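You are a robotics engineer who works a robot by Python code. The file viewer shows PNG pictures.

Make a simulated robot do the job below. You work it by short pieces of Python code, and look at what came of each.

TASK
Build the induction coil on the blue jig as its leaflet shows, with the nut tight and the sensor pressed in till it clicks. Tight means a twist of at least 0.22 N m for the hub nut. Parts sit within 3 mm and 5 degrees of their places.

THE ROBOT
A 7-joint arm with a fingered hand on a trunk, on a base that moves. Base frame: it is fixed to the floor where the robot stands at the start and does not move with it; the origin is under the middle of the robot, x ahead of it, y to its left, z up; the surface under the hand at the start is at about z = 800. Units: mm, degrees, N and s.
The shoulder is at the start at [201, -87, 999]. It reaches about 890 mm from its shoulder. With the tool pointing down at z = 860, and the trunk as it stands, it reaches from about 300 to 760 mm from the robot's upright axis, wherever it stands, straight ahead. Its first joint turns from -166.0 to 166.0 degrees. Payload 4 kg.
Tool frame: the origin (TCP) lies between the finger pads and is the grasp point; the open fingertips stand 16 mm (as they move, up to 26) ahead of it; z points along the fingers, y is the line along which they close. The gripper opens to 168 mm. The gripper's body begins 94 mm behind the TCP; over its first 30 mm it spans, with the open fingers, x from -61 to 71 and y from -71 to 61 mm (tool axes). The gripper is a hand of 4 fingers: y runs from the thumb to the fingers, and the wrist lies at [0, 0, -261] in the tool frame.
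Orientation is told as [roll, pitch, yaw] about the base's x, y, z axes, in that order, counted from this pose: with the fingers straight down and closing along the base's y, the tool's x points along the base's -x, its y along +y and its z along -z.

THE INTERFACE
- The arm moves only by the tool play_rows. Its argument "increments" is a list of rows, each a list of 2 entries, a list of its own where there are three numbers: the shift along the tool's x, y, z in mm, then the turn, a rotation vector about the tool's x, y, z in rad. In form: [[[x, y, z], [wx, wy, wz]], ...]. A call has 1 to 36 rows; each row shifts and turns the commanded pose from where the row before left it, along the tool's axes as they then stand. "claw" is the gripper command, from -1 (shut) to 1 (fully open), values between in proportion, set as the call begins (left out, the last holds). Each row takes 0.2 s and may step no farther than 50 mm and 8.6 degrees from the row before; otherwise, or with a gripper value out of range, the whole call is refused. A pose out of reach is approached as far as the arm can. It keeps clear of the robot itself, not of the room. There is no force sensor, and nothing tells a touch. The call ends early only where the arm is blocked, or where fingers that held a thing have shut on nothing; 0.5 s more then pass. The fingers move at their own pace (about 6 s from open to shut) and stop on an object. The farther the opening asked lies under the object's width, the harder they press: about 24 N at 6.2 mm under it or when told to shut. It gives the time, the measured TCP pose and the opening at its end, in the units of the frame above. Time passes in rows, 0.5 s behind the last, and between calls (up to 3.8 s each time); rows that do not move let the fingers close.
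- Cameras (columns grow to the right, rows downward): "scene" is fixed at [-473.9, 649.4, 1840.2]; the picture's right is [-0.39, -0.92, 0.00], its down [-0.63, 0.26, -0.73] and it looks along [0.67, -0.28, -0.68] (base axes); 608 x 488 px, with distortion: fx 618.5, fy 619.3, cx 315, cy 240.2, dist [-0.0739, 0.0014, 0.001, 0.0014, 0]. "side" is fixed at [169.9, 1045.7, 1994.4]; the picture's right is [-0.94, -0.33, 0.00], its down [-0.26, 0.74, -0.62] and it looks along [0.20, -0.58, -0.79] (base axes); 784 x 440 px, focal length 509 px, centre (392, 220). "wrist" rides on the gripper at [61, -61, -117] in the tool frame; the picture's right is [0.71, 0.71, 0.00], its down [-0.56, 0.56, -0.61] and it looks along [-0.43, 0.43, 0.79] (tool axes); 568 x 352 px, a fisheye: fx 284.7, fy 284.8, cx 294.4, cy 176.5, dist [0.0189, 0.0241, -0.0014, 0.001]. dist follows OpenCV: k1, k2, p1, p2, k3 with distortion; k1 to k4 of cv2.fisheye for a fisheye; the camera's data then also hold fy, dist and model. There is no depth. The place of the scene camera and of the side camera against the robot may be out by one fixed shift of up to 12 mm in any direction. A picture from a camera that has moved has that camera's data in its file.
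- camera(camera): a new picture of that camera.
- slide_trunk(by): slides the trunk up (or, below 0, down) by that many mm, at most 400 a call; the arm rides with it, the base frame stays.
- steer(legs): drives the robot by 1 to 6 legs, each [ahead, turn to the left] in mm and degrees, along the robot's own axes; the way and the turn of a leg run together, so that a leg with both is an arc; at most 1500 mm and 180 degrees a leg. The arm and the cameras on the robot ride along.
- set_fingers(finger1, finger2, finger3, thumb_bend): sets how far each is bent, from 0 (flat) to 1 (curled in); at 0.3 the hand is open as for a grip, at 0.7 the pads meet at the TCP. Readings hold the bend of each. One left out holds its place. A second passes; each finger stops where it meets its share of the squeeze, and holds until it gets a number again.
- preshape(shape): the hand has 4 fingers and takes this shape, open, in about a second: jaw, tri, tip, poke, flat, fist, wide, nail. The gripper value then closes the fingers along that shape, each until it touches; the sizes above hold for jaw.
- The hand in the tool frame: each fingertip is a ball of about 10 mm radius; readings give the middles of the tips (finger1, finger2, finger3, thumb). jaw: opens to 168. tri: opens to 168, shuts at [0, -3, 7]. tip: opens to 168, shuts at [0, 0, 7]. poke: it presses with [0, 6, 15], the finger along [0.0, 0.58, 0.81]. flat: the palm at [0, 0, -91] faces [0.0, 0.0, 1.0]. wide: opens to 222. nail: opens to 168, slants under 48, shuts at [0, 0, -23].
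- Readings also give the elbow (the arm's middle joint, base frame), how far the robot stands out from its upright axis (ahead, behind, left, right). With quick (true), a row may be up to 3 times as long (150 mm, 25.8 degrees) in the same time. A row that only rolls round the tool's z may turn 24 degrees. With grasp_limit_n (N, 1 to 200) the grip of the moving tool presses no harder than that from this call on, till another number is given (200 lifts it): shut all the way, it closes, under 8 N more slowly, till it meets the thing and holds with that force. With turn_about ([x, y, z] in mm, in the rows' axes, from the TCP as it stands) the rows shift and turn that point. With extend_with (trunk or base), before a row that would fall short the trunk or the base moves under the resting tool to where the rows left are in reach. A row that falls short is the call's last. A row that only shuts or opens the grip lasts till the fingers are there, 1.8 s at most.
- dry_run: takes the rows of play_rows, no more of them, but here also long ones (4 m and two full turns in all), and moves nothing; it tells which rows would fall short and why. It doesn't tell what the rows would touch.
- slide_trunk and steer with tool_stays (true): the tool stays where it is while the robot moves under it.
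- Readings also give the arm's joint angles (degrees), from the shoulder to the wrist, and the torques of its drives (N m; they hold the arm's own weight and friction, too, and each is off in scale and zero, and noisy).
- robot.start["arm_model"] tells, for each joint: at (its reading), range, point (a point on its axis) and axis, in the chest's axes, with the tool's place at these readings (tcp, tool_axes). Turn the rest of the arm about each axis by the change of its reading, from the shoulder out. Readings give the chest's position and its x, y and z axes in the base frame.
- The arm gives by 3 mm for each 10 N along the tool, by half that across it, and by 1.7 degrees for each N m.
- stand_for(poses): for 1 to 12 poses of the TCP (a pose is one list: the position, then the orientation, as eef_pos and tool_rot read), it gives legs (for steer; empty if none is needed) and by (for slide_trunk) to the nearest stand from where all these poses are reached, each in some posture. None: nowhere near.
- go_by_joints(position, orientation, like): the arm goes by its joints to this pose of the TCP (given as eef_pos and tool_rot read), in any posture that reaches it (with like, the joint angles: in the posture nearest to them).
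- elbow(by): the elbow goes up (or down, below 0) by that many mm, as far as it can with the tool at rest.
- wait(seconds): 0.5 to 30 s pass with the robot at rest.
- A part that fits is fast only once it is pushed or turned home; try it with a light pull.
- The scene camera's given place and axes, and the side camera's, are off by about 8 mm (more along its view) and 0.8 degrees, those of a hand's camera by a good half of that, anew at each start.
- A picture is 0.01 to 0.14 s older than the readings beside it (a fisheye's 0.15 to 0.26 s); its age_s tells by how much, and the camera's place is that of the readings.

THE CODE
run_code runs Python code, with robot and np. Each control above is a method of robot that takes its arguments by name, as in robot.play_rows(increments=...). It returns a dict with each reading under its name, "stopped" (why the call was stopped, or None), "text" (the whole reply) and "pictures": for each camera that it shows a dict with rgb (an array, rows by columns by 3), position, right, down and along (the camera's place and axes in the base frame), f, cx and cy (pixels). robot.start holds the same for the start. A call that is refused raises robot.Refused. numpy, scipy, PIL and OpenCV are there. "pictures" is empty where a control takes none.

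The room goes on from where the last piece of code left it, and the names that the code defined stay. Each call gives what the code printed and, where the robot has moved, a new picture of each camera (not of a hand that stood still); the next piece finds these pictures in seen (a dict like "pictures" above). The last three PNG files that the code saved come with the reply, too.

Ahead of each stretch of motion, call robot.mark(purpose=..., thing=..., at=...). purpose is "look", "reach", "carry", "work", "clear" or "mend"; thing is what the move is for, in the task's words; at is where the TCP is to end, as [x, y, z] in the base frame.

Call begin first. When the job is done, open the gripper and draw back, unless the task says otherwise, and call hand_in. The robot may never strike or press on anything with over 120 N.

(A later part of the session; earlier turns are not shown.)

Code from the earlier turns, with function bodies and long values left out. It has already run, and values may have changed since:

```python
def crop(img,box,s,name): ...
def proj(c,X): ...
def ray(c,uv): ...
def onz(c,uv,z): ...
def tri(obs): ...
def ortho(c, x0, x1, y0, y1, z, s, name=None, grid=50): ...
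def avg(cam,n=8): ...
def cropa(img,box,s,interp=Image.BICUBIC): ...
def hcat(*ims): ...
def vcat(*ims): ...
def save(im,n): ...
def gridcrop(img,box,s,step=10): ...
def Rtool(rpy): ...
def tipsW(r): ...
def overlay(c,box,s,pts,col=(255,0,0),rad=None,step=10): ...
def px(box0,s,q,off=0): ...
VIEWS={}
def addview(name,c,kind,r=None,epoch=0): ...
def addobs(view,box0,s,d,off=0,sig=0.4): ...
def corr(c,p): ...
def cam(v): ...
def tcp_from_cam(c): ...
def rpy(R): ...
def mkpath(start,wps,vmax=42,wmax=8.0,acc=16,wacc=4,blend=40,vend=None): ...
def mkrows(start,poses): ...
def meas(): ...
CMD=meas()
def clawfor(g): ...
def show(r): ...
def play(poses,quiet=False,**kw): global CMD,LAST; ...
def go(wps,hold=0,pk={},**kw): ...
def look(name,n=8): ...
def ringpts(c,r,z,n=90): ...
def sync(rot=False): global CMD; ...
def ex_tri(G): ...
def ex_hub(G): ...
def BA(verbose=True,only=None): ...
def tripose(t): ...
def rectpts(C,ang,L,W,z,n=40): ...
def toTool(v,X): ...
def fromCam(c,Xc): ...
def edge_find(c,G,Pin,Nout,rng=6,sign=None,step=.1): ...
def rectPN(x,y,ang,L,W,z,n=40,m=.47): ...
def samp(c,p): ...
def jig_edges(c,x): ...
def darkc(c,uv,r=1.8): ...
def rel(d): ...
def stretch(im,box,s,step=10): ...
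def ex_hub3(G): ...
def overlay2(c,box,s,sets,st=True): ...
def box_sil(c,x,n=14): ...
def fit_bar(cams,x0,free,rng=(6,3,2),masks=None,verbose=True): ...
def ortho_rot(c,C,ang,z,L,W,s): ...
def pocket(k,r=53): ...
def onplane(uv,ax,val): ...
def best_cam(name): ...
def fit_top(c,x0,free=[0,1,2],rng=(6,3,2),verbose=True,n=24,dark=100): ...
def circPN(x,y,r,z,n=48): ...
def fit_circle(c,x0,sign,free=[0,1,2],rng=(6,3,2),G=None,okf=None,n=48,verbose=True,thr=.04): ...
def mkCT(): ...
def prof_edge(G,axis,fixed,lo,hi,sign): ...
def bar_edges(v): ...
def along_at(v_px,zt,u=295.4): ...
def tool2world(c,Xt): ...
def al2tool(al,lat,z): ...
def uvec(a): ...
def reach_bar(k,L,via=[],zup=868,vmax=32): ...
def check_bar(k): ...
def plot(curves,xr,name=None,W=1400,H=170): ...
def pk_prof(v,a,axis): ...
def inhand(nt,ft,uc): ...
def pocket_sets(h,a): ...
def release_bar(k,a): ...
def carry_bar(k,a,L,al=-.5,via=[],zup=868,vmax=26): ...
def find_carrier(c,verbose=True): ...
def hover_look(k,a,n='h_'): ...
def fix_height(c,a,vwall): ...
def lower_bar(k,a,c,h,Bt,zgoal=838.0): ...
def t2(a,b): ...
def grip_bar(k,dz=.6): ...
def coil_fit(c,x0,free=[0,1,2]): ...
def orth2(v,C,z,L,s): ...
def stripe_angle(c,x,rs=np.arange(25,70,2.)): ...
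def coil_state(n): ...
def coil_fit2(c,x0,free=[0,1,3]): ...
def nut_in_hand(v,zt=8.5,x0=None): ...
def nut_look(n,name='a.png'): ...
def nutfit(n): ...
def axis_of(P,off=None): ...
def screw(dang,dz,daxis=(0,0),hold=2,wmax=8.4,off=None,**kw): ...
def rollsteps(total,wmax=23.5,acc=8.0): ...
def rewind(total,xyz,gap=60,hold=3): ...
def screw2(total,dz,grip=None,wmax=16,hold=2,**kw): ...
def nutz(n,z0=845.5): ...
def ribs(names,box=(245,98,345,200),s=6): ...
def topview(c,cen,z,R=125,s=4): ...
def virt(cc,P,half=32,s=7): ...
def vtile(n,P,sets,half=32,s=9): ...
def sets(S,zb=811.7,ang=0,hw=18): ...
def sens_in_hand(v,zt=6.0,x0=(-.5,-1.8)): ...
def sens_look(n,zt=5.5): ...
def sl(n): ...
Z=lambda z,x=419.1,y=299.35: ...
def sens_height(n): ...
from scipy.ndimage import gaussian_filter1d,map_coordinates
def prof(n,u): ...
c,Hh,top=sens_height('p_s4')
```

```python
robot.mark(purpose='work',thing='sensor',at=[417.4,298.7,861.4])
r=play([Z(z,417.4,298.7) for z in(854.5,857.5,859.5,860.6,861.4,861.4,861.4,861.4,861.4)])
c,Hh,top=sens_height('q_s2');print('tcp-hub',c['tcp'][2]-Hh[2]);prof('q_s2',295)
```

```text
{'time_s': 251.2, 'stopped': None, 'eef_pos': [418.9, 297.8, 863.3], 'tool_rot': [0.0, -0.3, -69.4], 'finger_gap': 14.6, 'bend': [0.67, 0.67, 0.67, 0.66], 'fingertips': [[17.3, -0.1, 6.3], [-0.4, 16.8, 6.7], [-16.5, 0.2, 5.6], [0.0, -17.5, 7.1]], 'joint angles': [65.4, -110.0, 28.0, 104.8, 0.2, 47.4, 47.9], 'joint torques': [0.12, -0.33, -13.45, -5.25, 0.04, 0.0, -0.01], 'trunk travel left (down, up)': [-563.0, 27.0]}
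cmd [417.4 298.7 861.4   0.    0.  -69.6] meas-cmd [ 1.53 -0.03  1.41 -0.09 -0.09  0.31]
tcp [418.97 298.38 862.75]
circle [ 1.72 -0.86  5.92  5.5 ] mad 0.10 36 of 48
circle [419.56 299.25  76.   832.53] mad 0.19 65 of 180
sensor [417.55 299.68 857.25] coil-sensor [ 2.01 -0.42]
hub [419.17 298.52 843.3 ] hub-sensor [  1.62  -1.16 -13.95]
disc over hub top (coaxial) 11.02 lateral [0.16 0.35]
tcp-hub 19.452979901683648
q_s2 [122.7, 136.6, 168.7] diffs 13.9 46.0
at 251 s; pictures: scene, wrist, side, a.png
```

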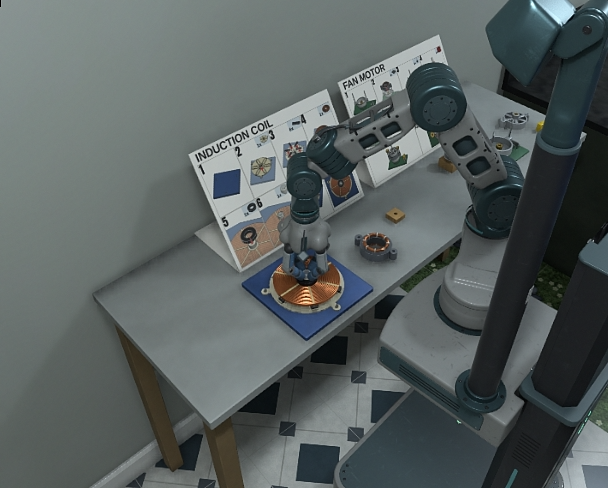

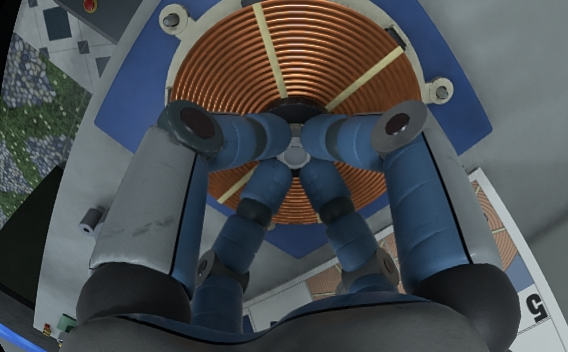

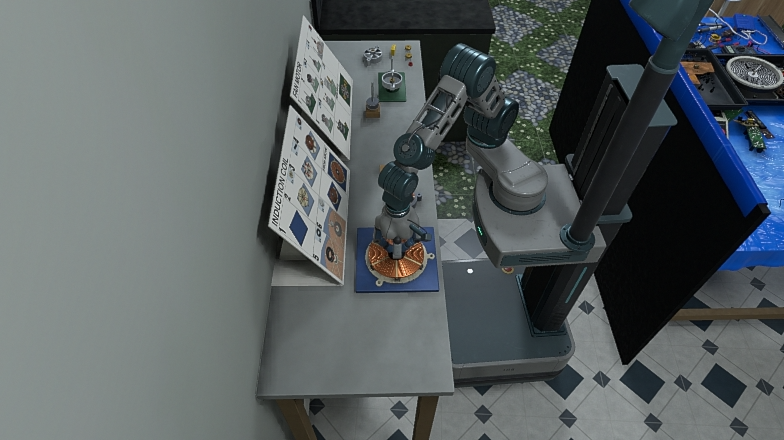

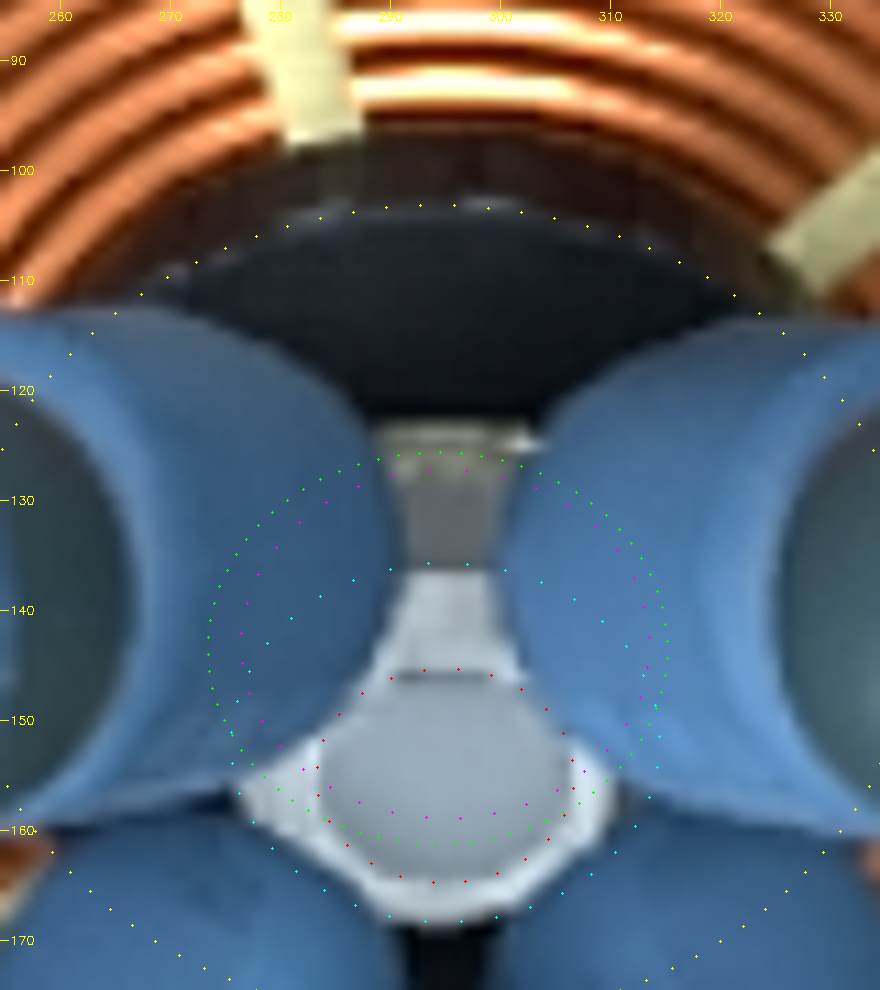

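```python
robot.mark(purpose='work',thing='sensor',at=[417.4,298.7,863.0])
r=play([Z(z,417.4,298.7) for z in(862.2,863,863,863,863)])
c,Hh,top=sens_height('q_s3');print('tcp-hub',c['tcp'][2]-Hh[2]);prof('q_s3',295)
```

```text
{'time_s': 252.3, 'stopped': None, 'eef_pos': [418.6, 297.8, 866.9], 'tool_rot': [0.1, -0.3, -69.4], 'finger_gap': 14.5, 'bend': [0.69, 0.69, 0.69, 0.67], 'fingertips': [[13.1, -0.2, 3.7], [0.1, 14.1, 5.9], [-12.3, -0.2, 4.2], [-0.1, -14.7, 6.7]], 'joint angles': [65.3, -109.9, 27.6, 104.7, 0.3, 47.8, 48.0], 'joint torques': [-0.02, -0.4, -12.69, -4.76, -0.08, 0.01, -0.01], 'trunk travel left (down, up)': [-563.0, 27.0]}
cmd [417.4 298.7 863.    0.    0.  -69.6] meas-cmd [ 3.14  0.22  3.67  0.05 -0.01  0.16]
tcp [419.62 298.51 866.48]
circle [-0.78  1.66  3.59  5.5 ] mad 0.31 30 of 48
circle [419.95 299.21  76.   833.05] mad 0.20 66 of 180
sensor [421.46 298.36 860.98] coil-sensor [-1.5   0.85]
hub [419.57 298.47 843.82] hub-sensor [ -1.89   0.11 -17.16]
disc over hub top (coaxial) 19.7 lateral [0.28 0.62]
tcp-hub 22.6610838149428
q_s3 [120.6, 138.5, 172.5] diffs 17.9 51.9
at 252 s; pictures: scene, wrist, side, a.png
```

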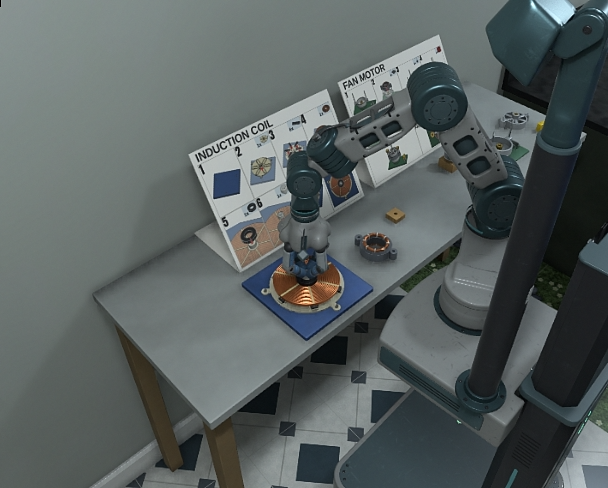

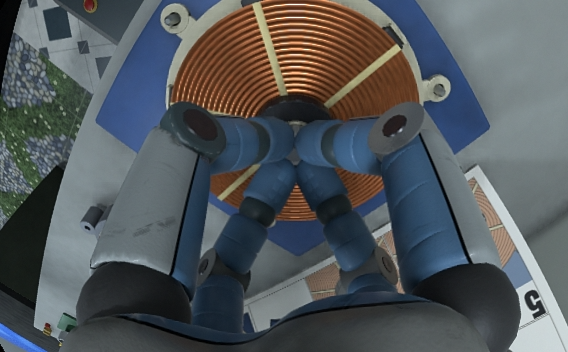

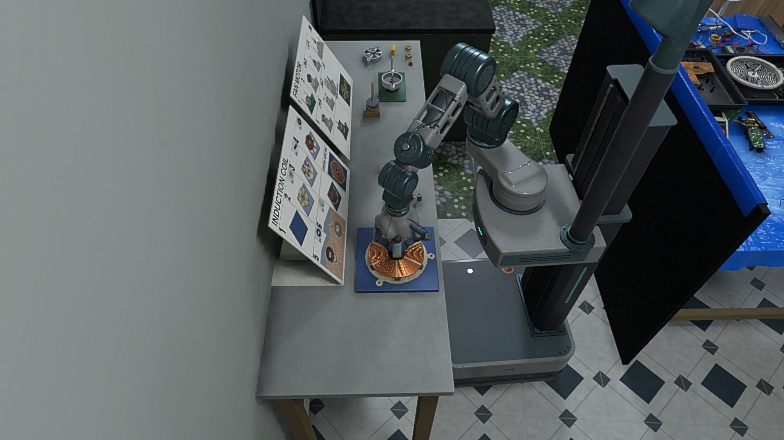

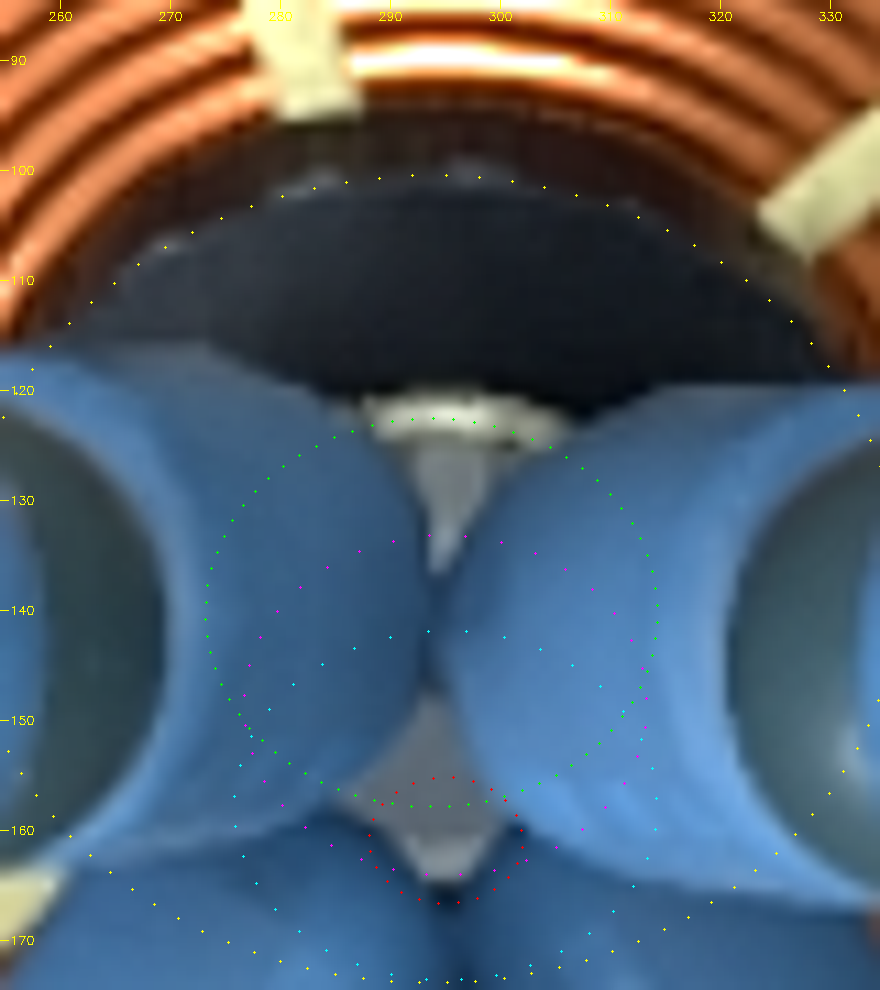

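```python
robot.mark(purpose='work',thing='sensor',at=[417.3,298.7,858.2])
r=play([CMD.copy(),Z(860.5,417.3,298.7),Z(858.2,417.3,298.7)]+[Z(858.2,417.3,298.7)]*3,claw=clawfor(30))
c,Hh,top=sens_height('o_s2');print('tcp-hub',c['tcp'][2]-Hh[2]);prof('o_s2',295)
ribs(['o_s','o_s2'],box=(255,100,335,185),s=10).save('b.png')
```

```text
{'time_s': 254.3, 'stopped': None, 'eef_pos': [417.0, 299.2, 860.3], 'tool_rot': [0.0, -0.3, -69.4], 'finger_gap': 29.9, 'bend': [0.63, 0.63, 0.63, 0.63], 'fingertips': [[24.2, -0.5, 6.5], [-0.7, 25.5, 6.7], [-24.5, -0.3, 6.7], [-0.5, -24.3, 6.1]], 'joint angles': [65.3, -110.0, 28.3, 105.0, 0.2, 46.9, 48.1], 'joint torques': [0.1, -0.44, -13.87, -5.4, -0.04, 0.01, -0.04], 'trunk travel left (down, up)': [-563.0, 27.0]}
cmd [417.3 298.7 858.2   0.    0.  -69.6] meas-cmd [ 0.9   0.5   2.05  0.13 -0.19  0.28]
tcp [417.65 299.35 859.97]
circle [-0.51  1.22  6.04  5.5 ] mad 0.09 48 of 48
circle [419.38 299.78  76.   832.88] mad 0.22 66 of 180
sensor [418.99 299.29 854.48] coil-sensor [0.39 0.49]
hub [418.99 299.04 843.65] hub-sensor [  0.    -0.25 -10.83]
disc over hub top (coaxial) 10.68 lateral [0.09 0.2 ]
tcp-hub 16.32135023126989
o_s2 [117.1, 141.0, 173.0] diffs 23.9 55.9
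at 254 s; pictures: scene, wrist, side, a.png, b.png
```

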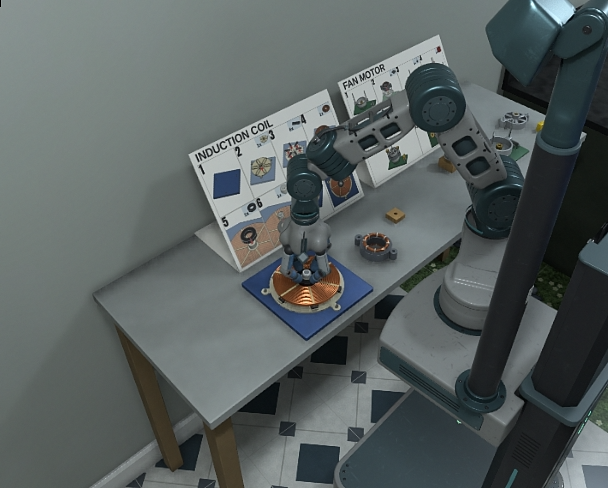

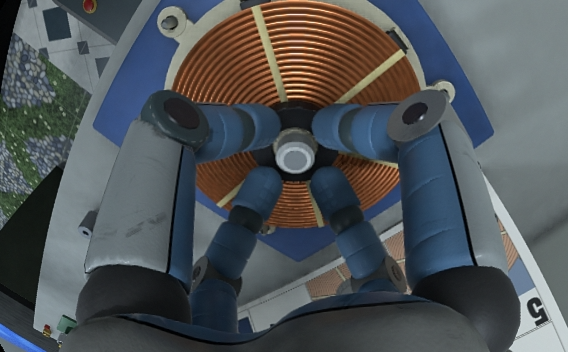

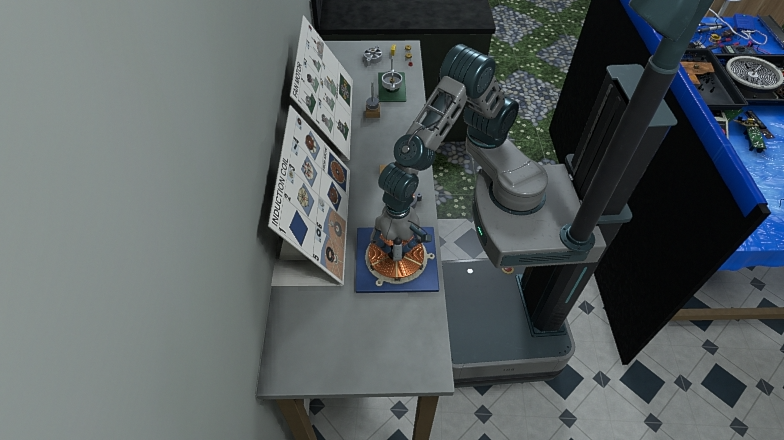

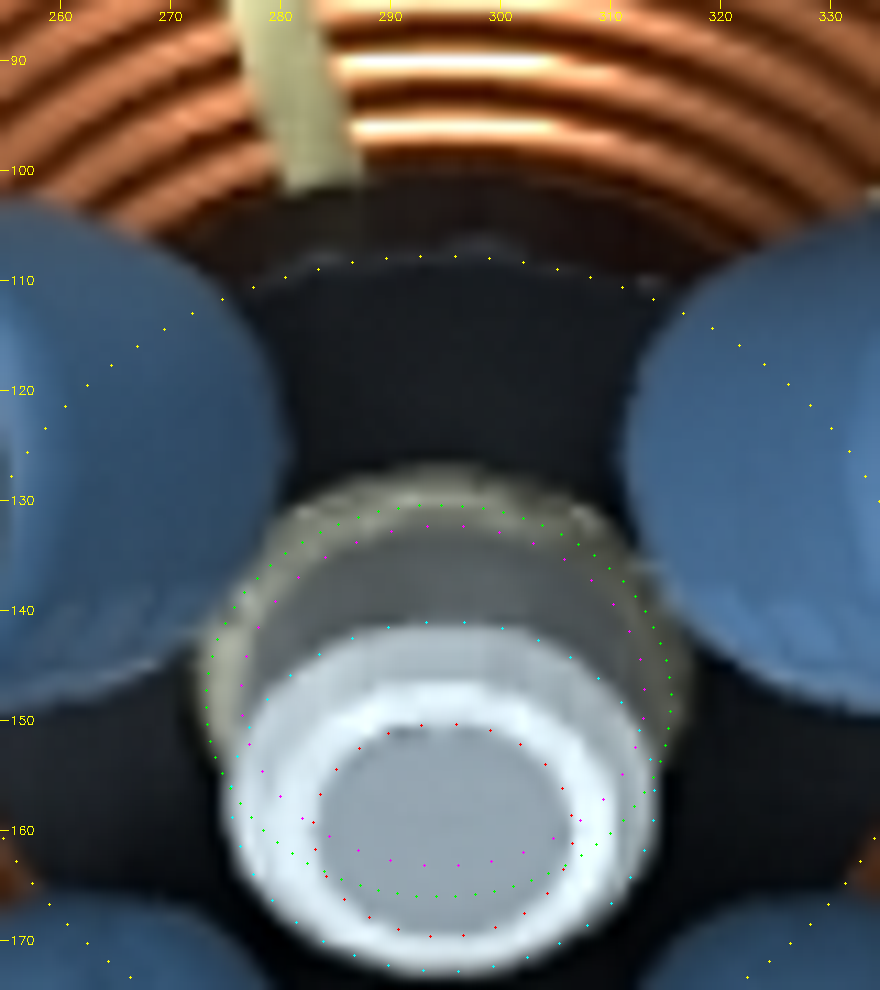

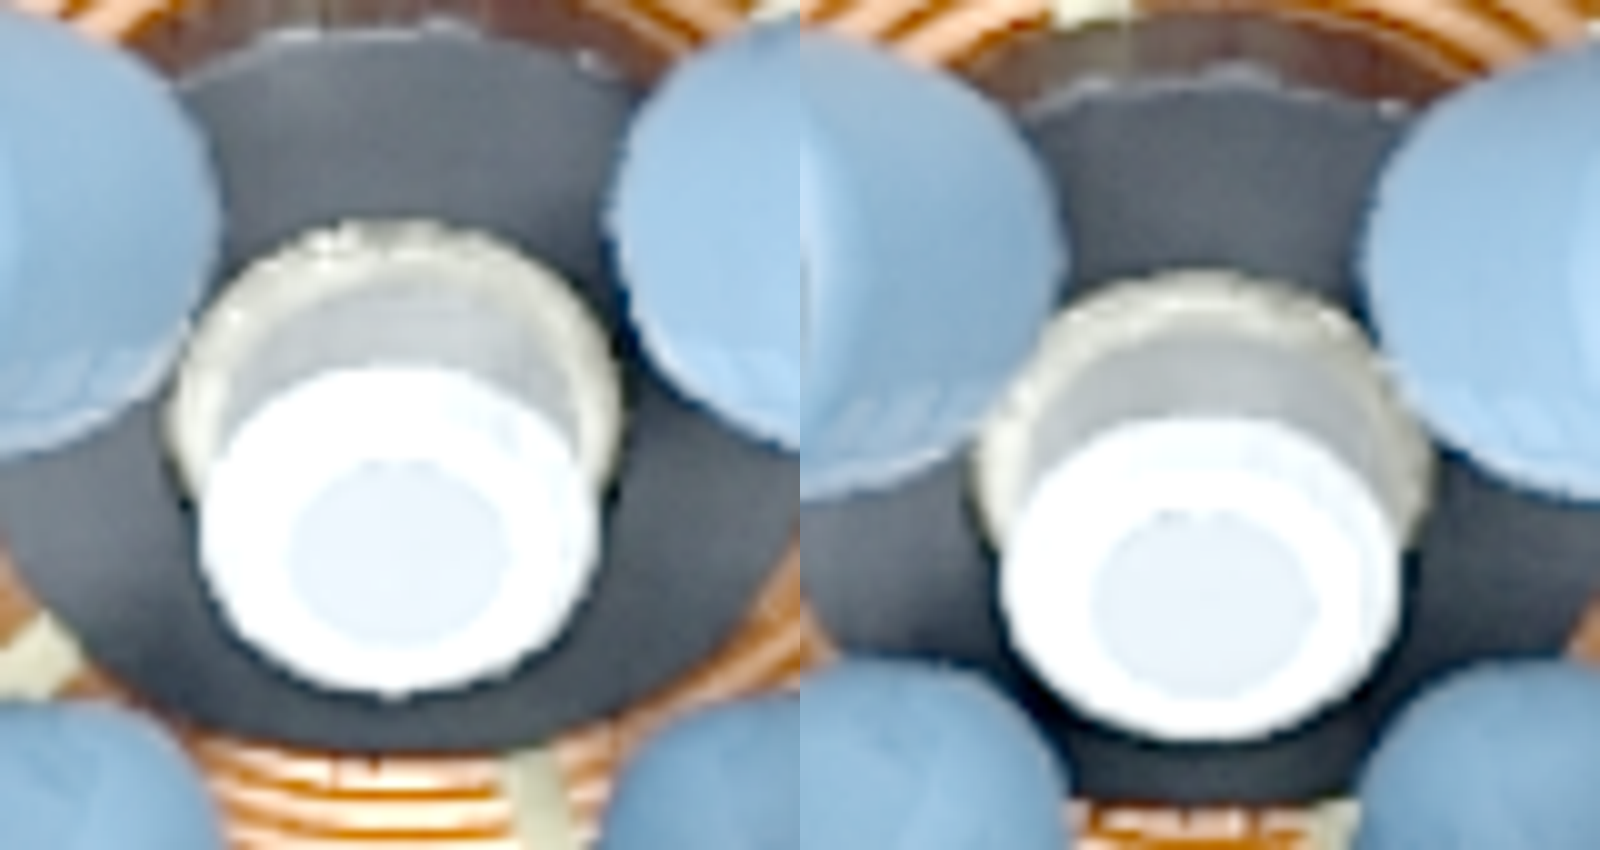

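```python
robot.mark(purpose='work',thing='sensor',at=[417.5,298.6,860.8])
r=play([CMD.copy()]*3+[Z(z,417.5,298.6) for z in(859.2,860.1,860.8,860.8,860.8,860.8)],claw=-1,grasp_limit_n=8)
c,Hh,top=sens_height('q_s4');print('tcp-hub',c['tcp'][2]-Hh[2])
```

```text
{'time_s': 256.7, 'stopped': None, 'eef_pos': [418.4, 297.4, 859.8], 'tool_rot': [0.0, -0.4, -69.2], 'finger_gap': 24.8, 'bend': [0.64, 0.63, 0.63, 0.64], 'fingertips': [[23.7, 0.0, 6.4], [-0.2, 22.3, 8.0], [-22.2, -0.2, 6.5], [0.2, -22.9, 7.2]], 'joint angles': [65.3, -109.9, 28.1, 105.1, 0.2, 47.0, 47.8], 'joint torques': [1.11, 1.16, -15.96, -6.85, 0.67, -0.03, 0.05], 'trunk travel left (down, up)': [-563.0, 27.0]}
cmd [417.5 298.6 860.8   0.    0.  -69.6] meas-cmd [ 1.96 -1.68  0.15  0.02 -0.3   0.43]
tcp [418.98 297.31 860.07]
circle [0.06 0.95 6.05 5.5 ] mad 0.10 48 of 48
circle [420.51 298.03  76.   832.27] mad 0.22 62 of 180
sensor [419.86 297.68 854.57] coil-sensor [0.65 0.35]
hub [420.12 297.3  843.04] hub-sensor [  0.26  -0.38 -11.53]
disc over hub top (coaxial) 10.96 lateral [0.1  0.22]
tcp-hub 17.03386379204528
at 257 s; pictures: scene, wrist, side, a.png
```

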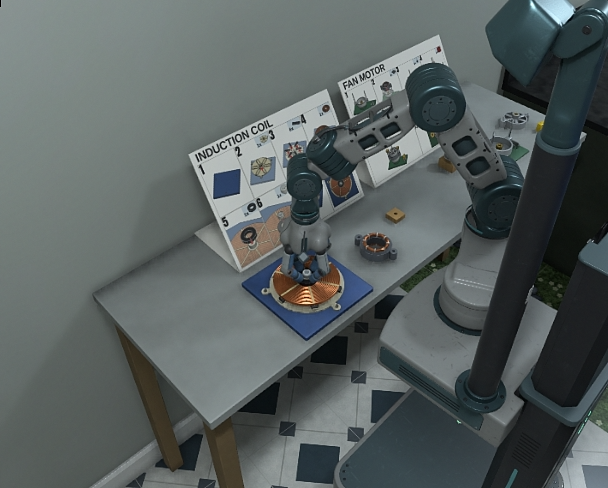

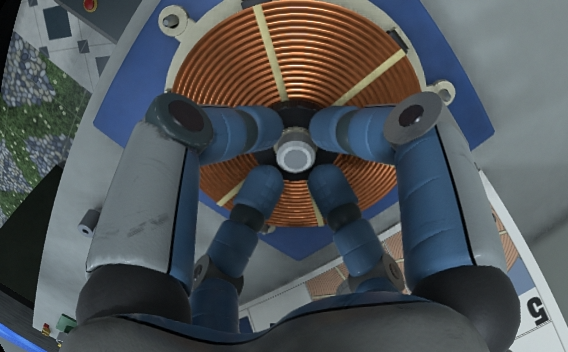

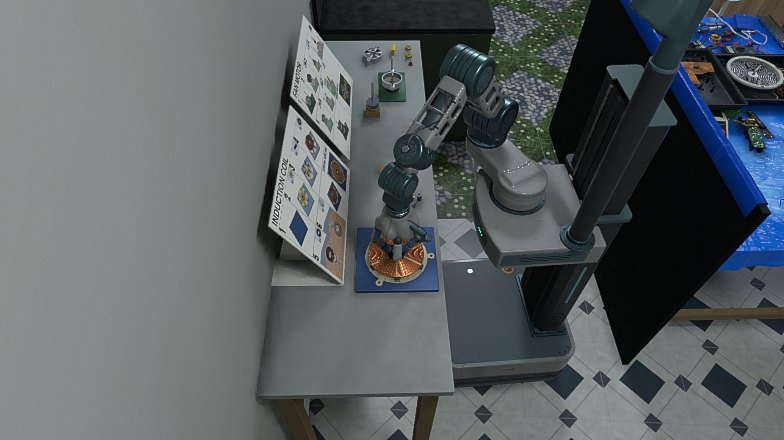

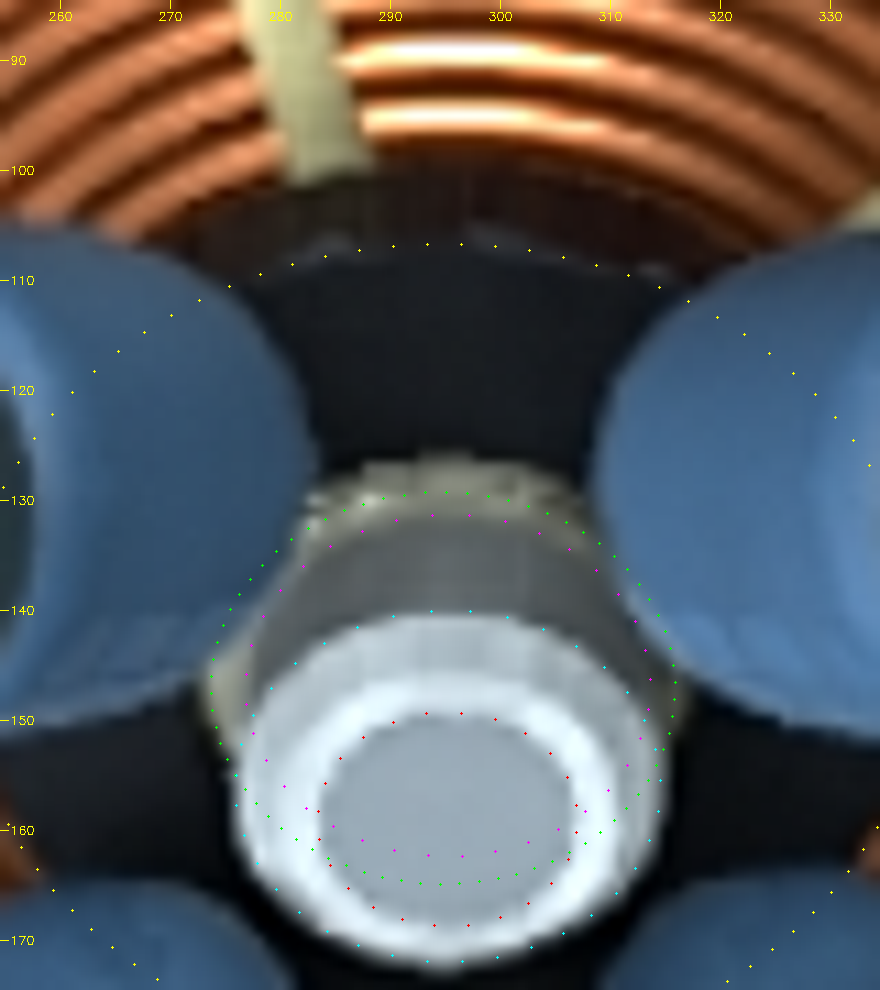

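```python
robot.mark(purpose='mend',thing='sensor',at=[417.8,298.5,859.0])
r=play([Z(860.8,417.8,298.5)]*2,claw=clawfor(30),quiet=True)
r=play([CMD.copy()]*2+[Z(859.0,417.8,298.5)]*2,claw=clawfor(22.5))
robot.mark(purpose='work',thing='sensor',at=[417.8,298.5,860.9])
r=play([CMD.copy()]*4,claw=-1,grasp_limit_n=8)
c,Hh,top=sens_height('c_s5');print('tcp-hub',c['tcp'][2]-Hh[2])
```

```text
cmd [417.8 298.5 860.8   0.    0.  -69.6] meas-cmd [ 2.2  -0.55  1.3   0.03 -0.06  0.25]
{'time_s': 259.5, 'stopped': None, 'eef_pos': [420.3, 298.5, 863.1], 'tool_rot': [0.1, -0.3, -69.4], 'finger_gap': 23.9, 'bend': [0.68, 0.69, 0.68, 0.65], 'fingertips': [[14.5, -0.4, 4.6], [0.6, 14.2, 4.5], [-14.7, -0.2, 4.5], [0.0, -18.2, 5.2]], 'joint angles': [65.3, -109.7, 27.9, 104.9, 0.2, 47.2, 47.8], 'joint torques': [-0.21, -0.23, -11.32, -4.16, -0.09, -0.09, 0.0], 'trunk travel left (down, up)': [-563.0, 27.0]}
cmd [417.8 298.5 859.    0.    0.  -69.6] meas-cmd [ 2.46  0.85  3.47 -0.   -0.07  0.29]
{'time_s': 260.5, 'stopped': None, 'eef_pos': [420.3, 298.5, 863.1], 'tool_rot': [0.1, -0.3, -69.4], 'finger_gap': 23.9, 'bend': [0.68, 0.69, 0.68, 0.65], 'fingertips': [[14.5, -0.4, 4.6], [0.6, 14.2, 4.5], [-14.7, -0.2, 4.5], [0.0, -18.2, 5.2]], 'joint angles': [65.3, -109.7, 27.9, 104.9, 0.2, 47.2, 47.8], 'joint torques': [0.04, -0.39, -11.74, -4.27, -0.06, -0.06, -0.04], 'trunk travel left (down, up)': [-563.0, 27.0]}
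cmd [417.8 298.5 859.    0.    0.  -69.6] meas-cmd [ 2.36  0.83  3.48 -0.   -0.08  0.29]
tcp [420.28 299.06 862.49]
circle [ 1.63 -1.47  6.03  5.5 ] mad 0.17 22 of 48
circle [420.32 299.72  76.   832.37] mad 0.21 61 of 180
sensor [418.33 300.06 856.99] coil-sensor [ 1.99 -0.34]
hub [419.94 298.99 843.14] hub-sensor [  1.61  -1.07 -13.84]
disc over hub top (coaxial) 10.97 lateral [0.13 0.28]
tcp-hub 19.346587672280975
at 261 s; pictures: scene, wrist, side, a.png
```

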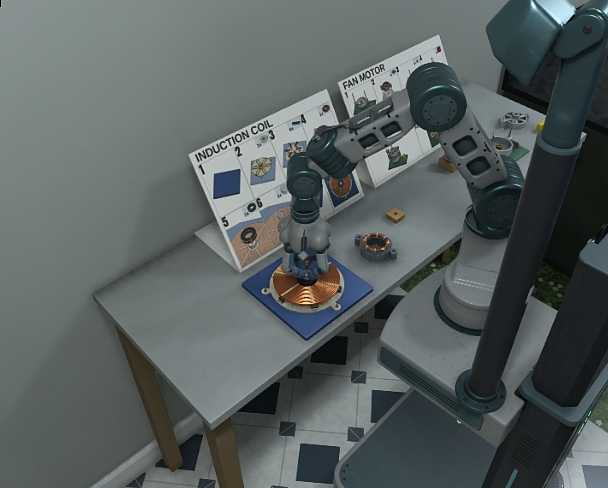

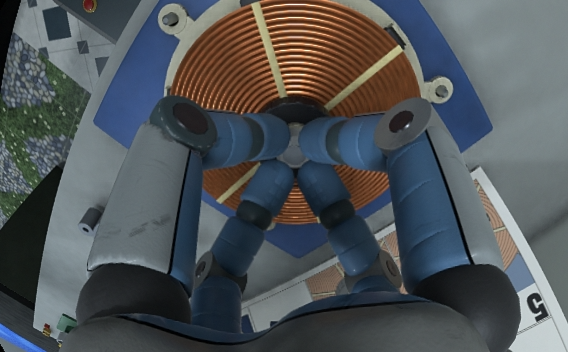

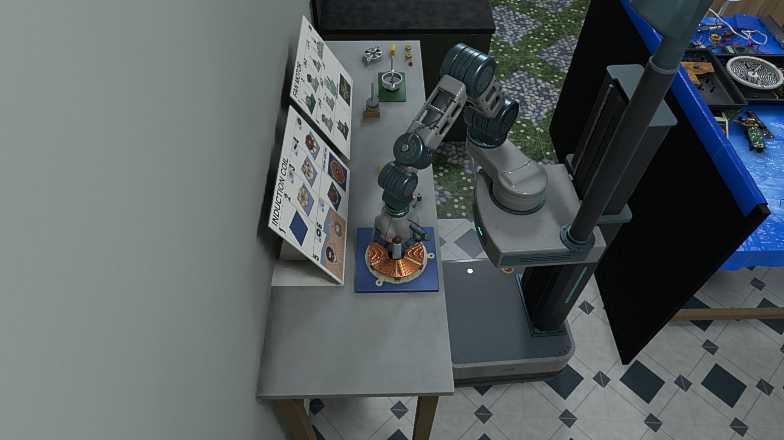

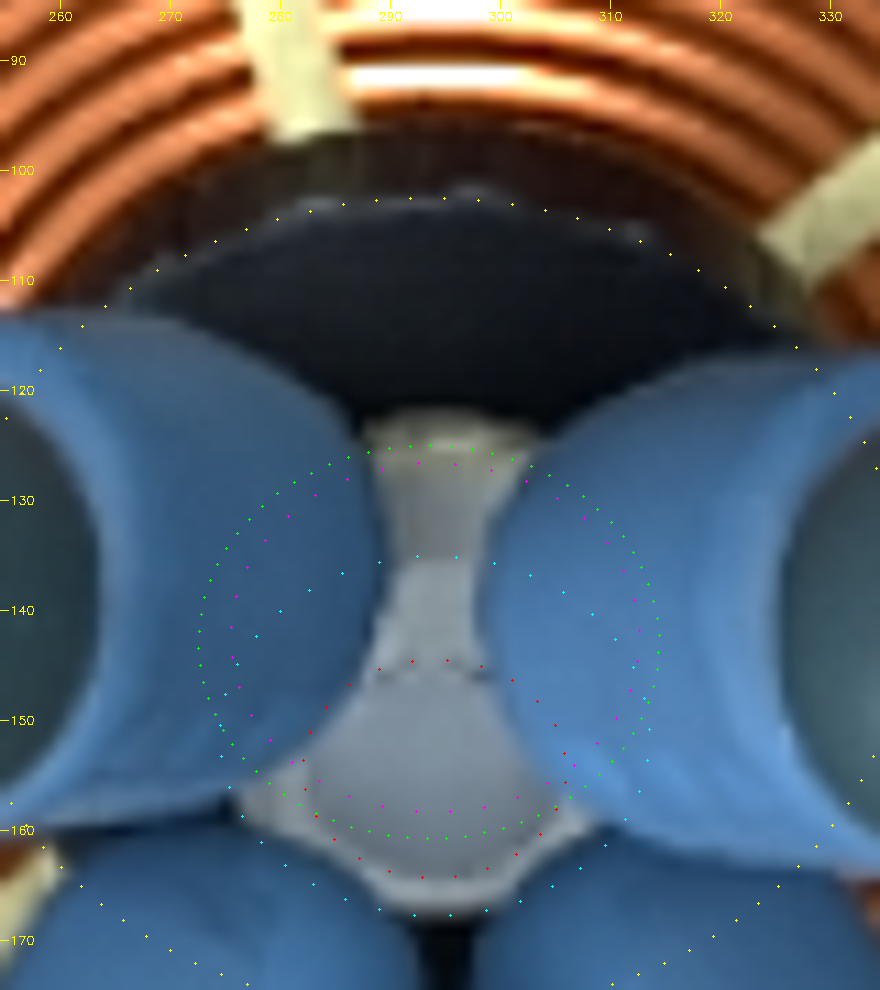

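```python
robot.mark(purpose='work',thing='sensor',at=[417.4,298.6,859.7])
r=play([Z(859.7,417.4,298.6)]*3,claw=clawfor(30),quiet=True)
r=play([CMD.copy()]*5,claw=-1,grasp_limit_n=4)
c,Hh,top=sens_height('c_s6');print('tcp-hub',c['tcp'][2]-Hh[2])
```

```text
cmd [417.4 298.6 859.7   0.    0.  -69.6] meas-cmd [ 2.31  0.24  0.7  -0.07 -0.16  0.3 ]
{'time_s': 263.5, 'stopped': None, 'eef_pos': [418.6, 296.7, 861.6], 'tool_rot': [0.1, -0.3, -69.4], 'finger_gap': 15.4, 'bend': [0.67, 0.66, 0.66, 0.66], 'fingertips': [[15.8, -0.4, 7.0], [0.1, 16.7, 6.9], [-18.3, 0.6, 5.4], [-0.5, -16.7, 7.0]], 'joint angles': [65.2, -109.8, 28.0, 105.0, 0.2, 47.1, 48.0], 'joint torques': [0.48, 0.08, -12.78, -4.8, 0.19, 0.12, -0.03], 'trunk travel left (down, up)': [-563.0, 27.0]}
cmd [417.4 298.6 859.7   0.    0.  -69.6] meas-cmd [ 1.76  0.55  2.49 -0.01 -0.19  0.16]
tcp [418.93 298.08 861.6 ]
circle [0.06 0.05 5.98 5.5 ] mad 0.10 48 of 48
circle [420.17 298.17  76.   832.49] mad 0.20 65 of 180
sensor [418.96 298.14 856.1 ] coil-sensor [1.21 0.03]
hub [419.78 297.44 843.25] hub-sensor [  0.82  -0.7  -12.84]
disc over hub top (coaxial) 11.32 lateral [0.12 0.26]
tcp-hub 18.34084299493793
at 264 s; pictures: scene, wrist, side, a.png
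```

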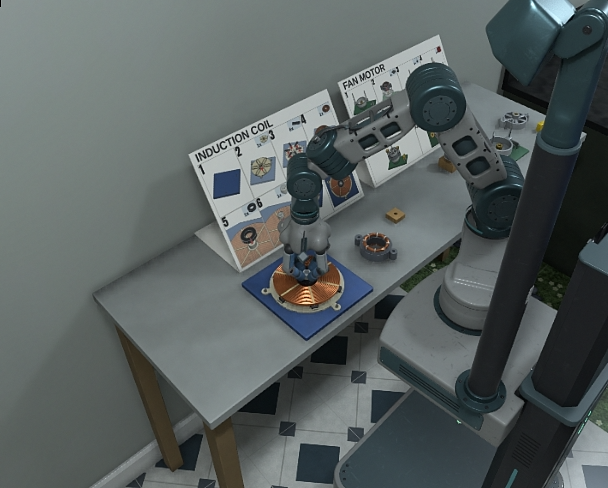

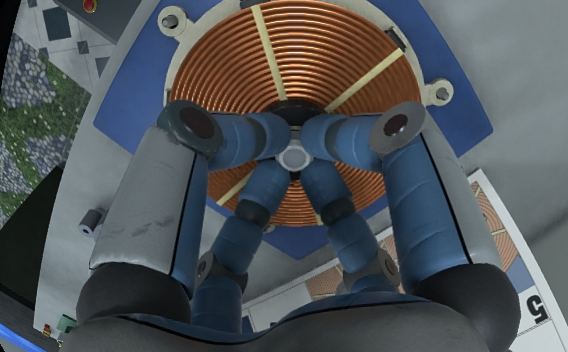

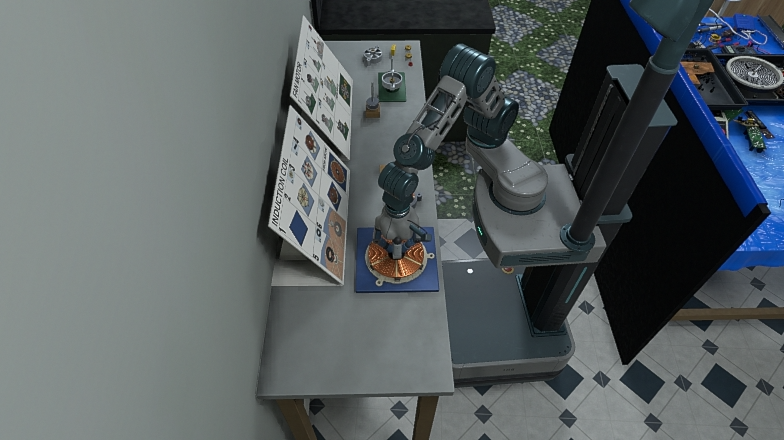

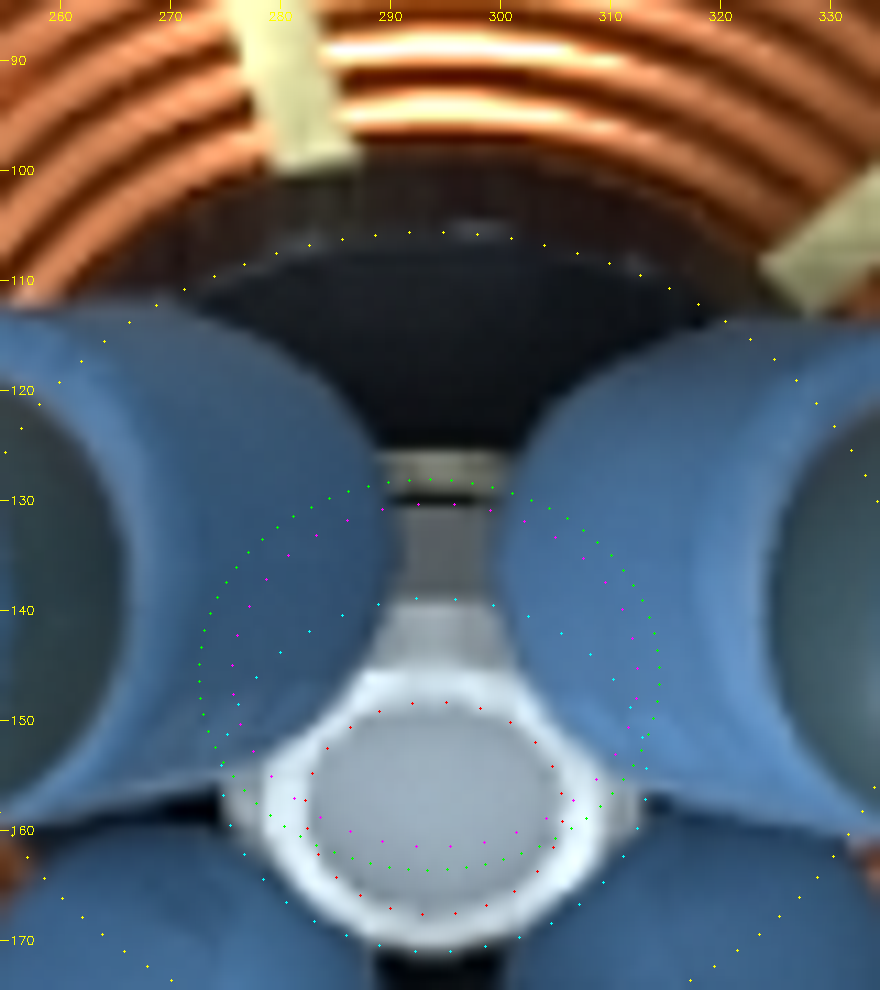

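```python
robot.mark(purpose='work',thing='sensor',at=[417.6,298.6,861.7])
r=play([Z(z,417.6,298.6) for z in(860.4,861.1,861.7,861.7,861.7,861.7)])
c,Hh,top=sens_height('q_s6');print('tcp-hub',c['tcp'][2]-Hh[2])
def prof(n,u):
    a=np.log(np.asarray(VIEWS[n]['c']['rgb'],float).mean(2)+20);v=np.arange(90,185,.1)
    p=np.mean([map_coordinates(a,[v,np.full(len(v),u+k)],order=3) for k in(-1.5,-.5,.5,1.5)],0);g=gaussian_filter1d(p,4,order=1)
    def pk(a,b,s):
        m=(v>a)&(v<b);return round(float(v[m][np.argmax(s*g[m])]),1)
    f=pk(162,178,-1);e=[pk(f-50,f-43,1),pk(f-35,f-29,1),f]
    print(n,e,'diffs',round(e[1]-e[0],1),round(e[2]-e[0],1))
for n in['o_s','p_s4','o_s2','q_s4','c_s5','c_s6','q_s6']:prof(n,294)
```

```text
{'time_s': 264.8, 'stopped': None, 'eef_pos': [418.8, 296.5, 862.1], 'tool_rot': [0.0, -0.3, -69.3], 'finger_gap': 15.4, 'bend': [0.67, 0.67, 0.66, 0.66], 'fingertips': [[15.8, -0.4, 7.0], [0.1, 16.7, 6.9], [-18.3, 0.6, 5.4], [0.4, -17.6, 7.3]], 'joint angles': [65.2, -109.7, 28.0, 104.9, 0.1, 47.2, 47.9], 'joint torques': [0.98, 0.93, -14.03, -5.63, 0.62, 0.21, -0.01], 'trunk travel left (down, up)': [-563.0, 27.0]}
cmd [417.6 298.6 861.7   0.    0.  -69.6] meas-cmd [ 1.7   0.42  0.89 -0.11 -0.19  0.2 ]
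tcp [419.1  297.91 862.05]
circle [ 0.52 -0.31  5.96  5.5 ] mad 0.10 48 of 48
circle [420.11 298.15  76.   832.53] mad 0.22 67 of 180
sensor [418.62 298.27 856.55] coil-sensor [ 1.49 -0.12]
hub [419.73 297.41 843.29] hub-sensor [  1.1   -0.86 -13.25]
disc over hub top (coaxial) 11.24 lateral [0.13 0.28]
tcp-hub 18.752659793680095
o_s [121.7, 136.4, 168.6] diffs 14.7 46.9
p_s4 [124.2, 137.8, 170.0] diffs 13.6 45.8
o_s2 [126.7, 141.4, 173.4] diffs 14.7 46.7
q_s4 [126.1, 140.4, 172.8] diffs 14.3 46.7
c_s5 [121.7, 135.6, 168.0] diffs 13.9 46.3
c_s6 [125.4, 139.2, 171.3] diffs 13.8 45.9
q_s6 [124.2, 137.9, 170.7] diffs 13.7 46.5
at 265 s; pictures: scene, wrist, side, a.png
```

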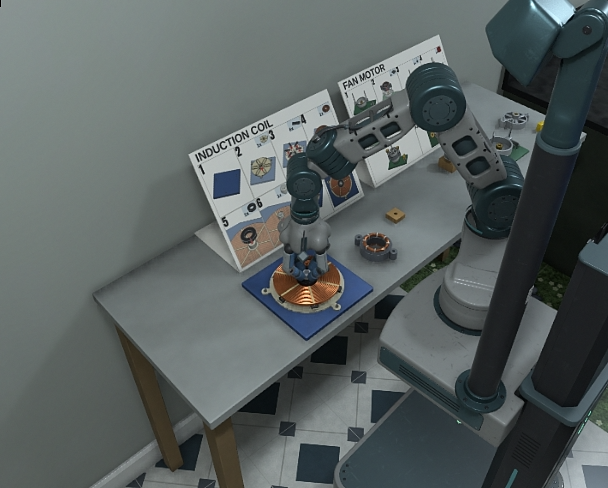

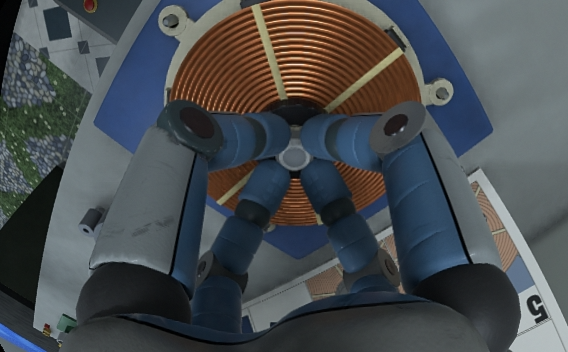

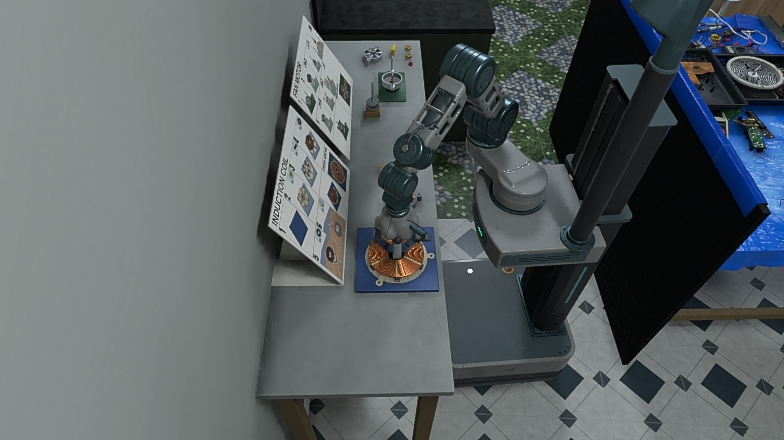

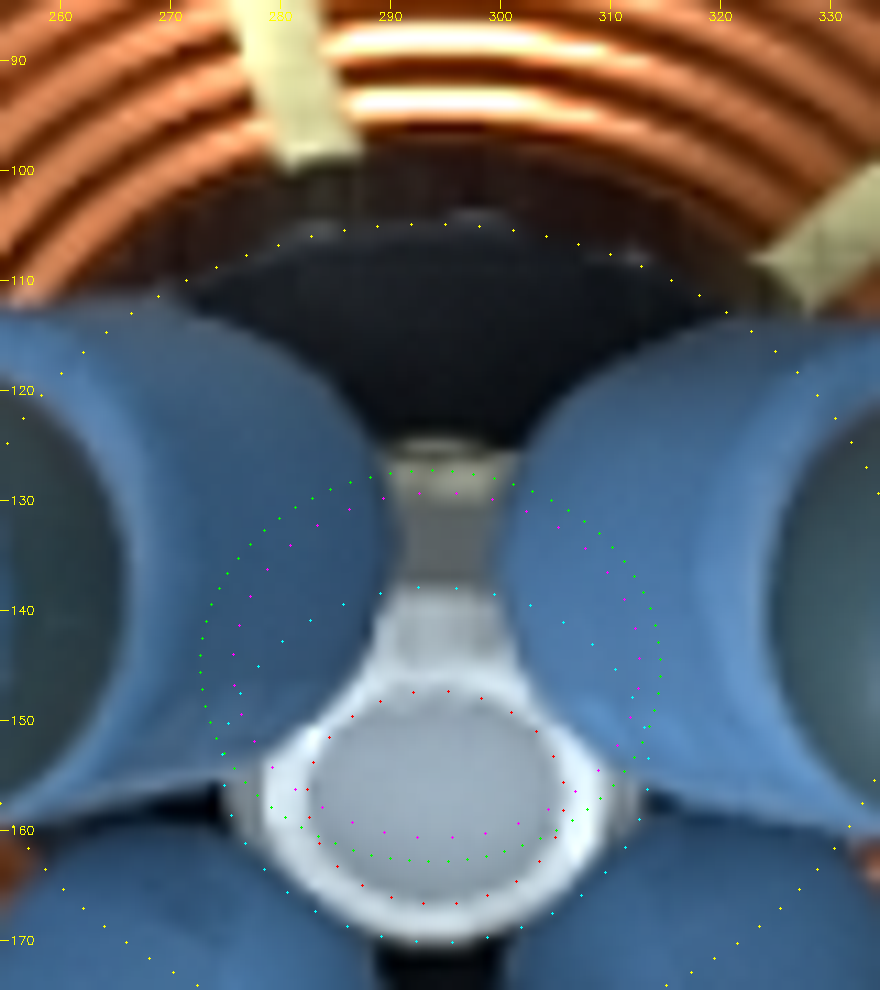

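```python
robot.mark(purpose='work',thing='sensor',at=[418.1,298.4,862.6])
r=play([Z(862.2,417.9,298.5)]+[Z(862.6,418.1,298.4)]*4)
c,Hh,top=sens_height('q_s7');print('tcp-hub',c['tcp'][2]-Hh[2]);prof('q_s7',294)
```

```text
{'time_s': 265.9, 'stopped': None, 'eef_pos': [419.1, 297.5, 865.3], 'tool_rot': [-0.1, -0.2, -69.3], 'finger_gap': 14.9, 'bend': [0.68, 0.68, 0.68, 0.66], 'fingertips': [[15.5, 0.4, 6.9], [-0.1, 13.6, 6.0], [-15.2, -0.2, 4.6], [0.3, -17.2, 7.1]], 'joint angles': [65.2, -109.6, 27.7, 104.9, 0.2, 47.6, 47.9], 'joint torques': [0.7, 0.36, -13.2, -5.05, 0.42, 0.15, -0.02], 'trunk travel left (down, up)': [-563.0, 27.0]}
cmd [418.1 298.4 862.6   0.    0.  -69.6] meas-cmd [ 1.86  0.76  3.   -0.06 -0.06  0.3 ]
tcp [419.58 298.48 865.15]
circle [ 1.83 -1.65  5.86  5.5 ] mad 0.09 29 of 48
circle [420.04 298.98  76.   833.53] mad 0.20 66 of 180
sensor [417.38 299.6  859.65] coil-sensor [ 2.65 -0.63]
hub [419.65 298.24 844.29] hub-sensor [  2.27  -1.36 -15.36]
disc over hub top (coaxial) 11.38 lateral [0.12 0.27]
tcp-hub 20.855551473565924
q_s7 [121.6, 135.4, 167.3] diffs 13.8 45.7
at 266 s; pictures: scene, wrist, side, a.png
```

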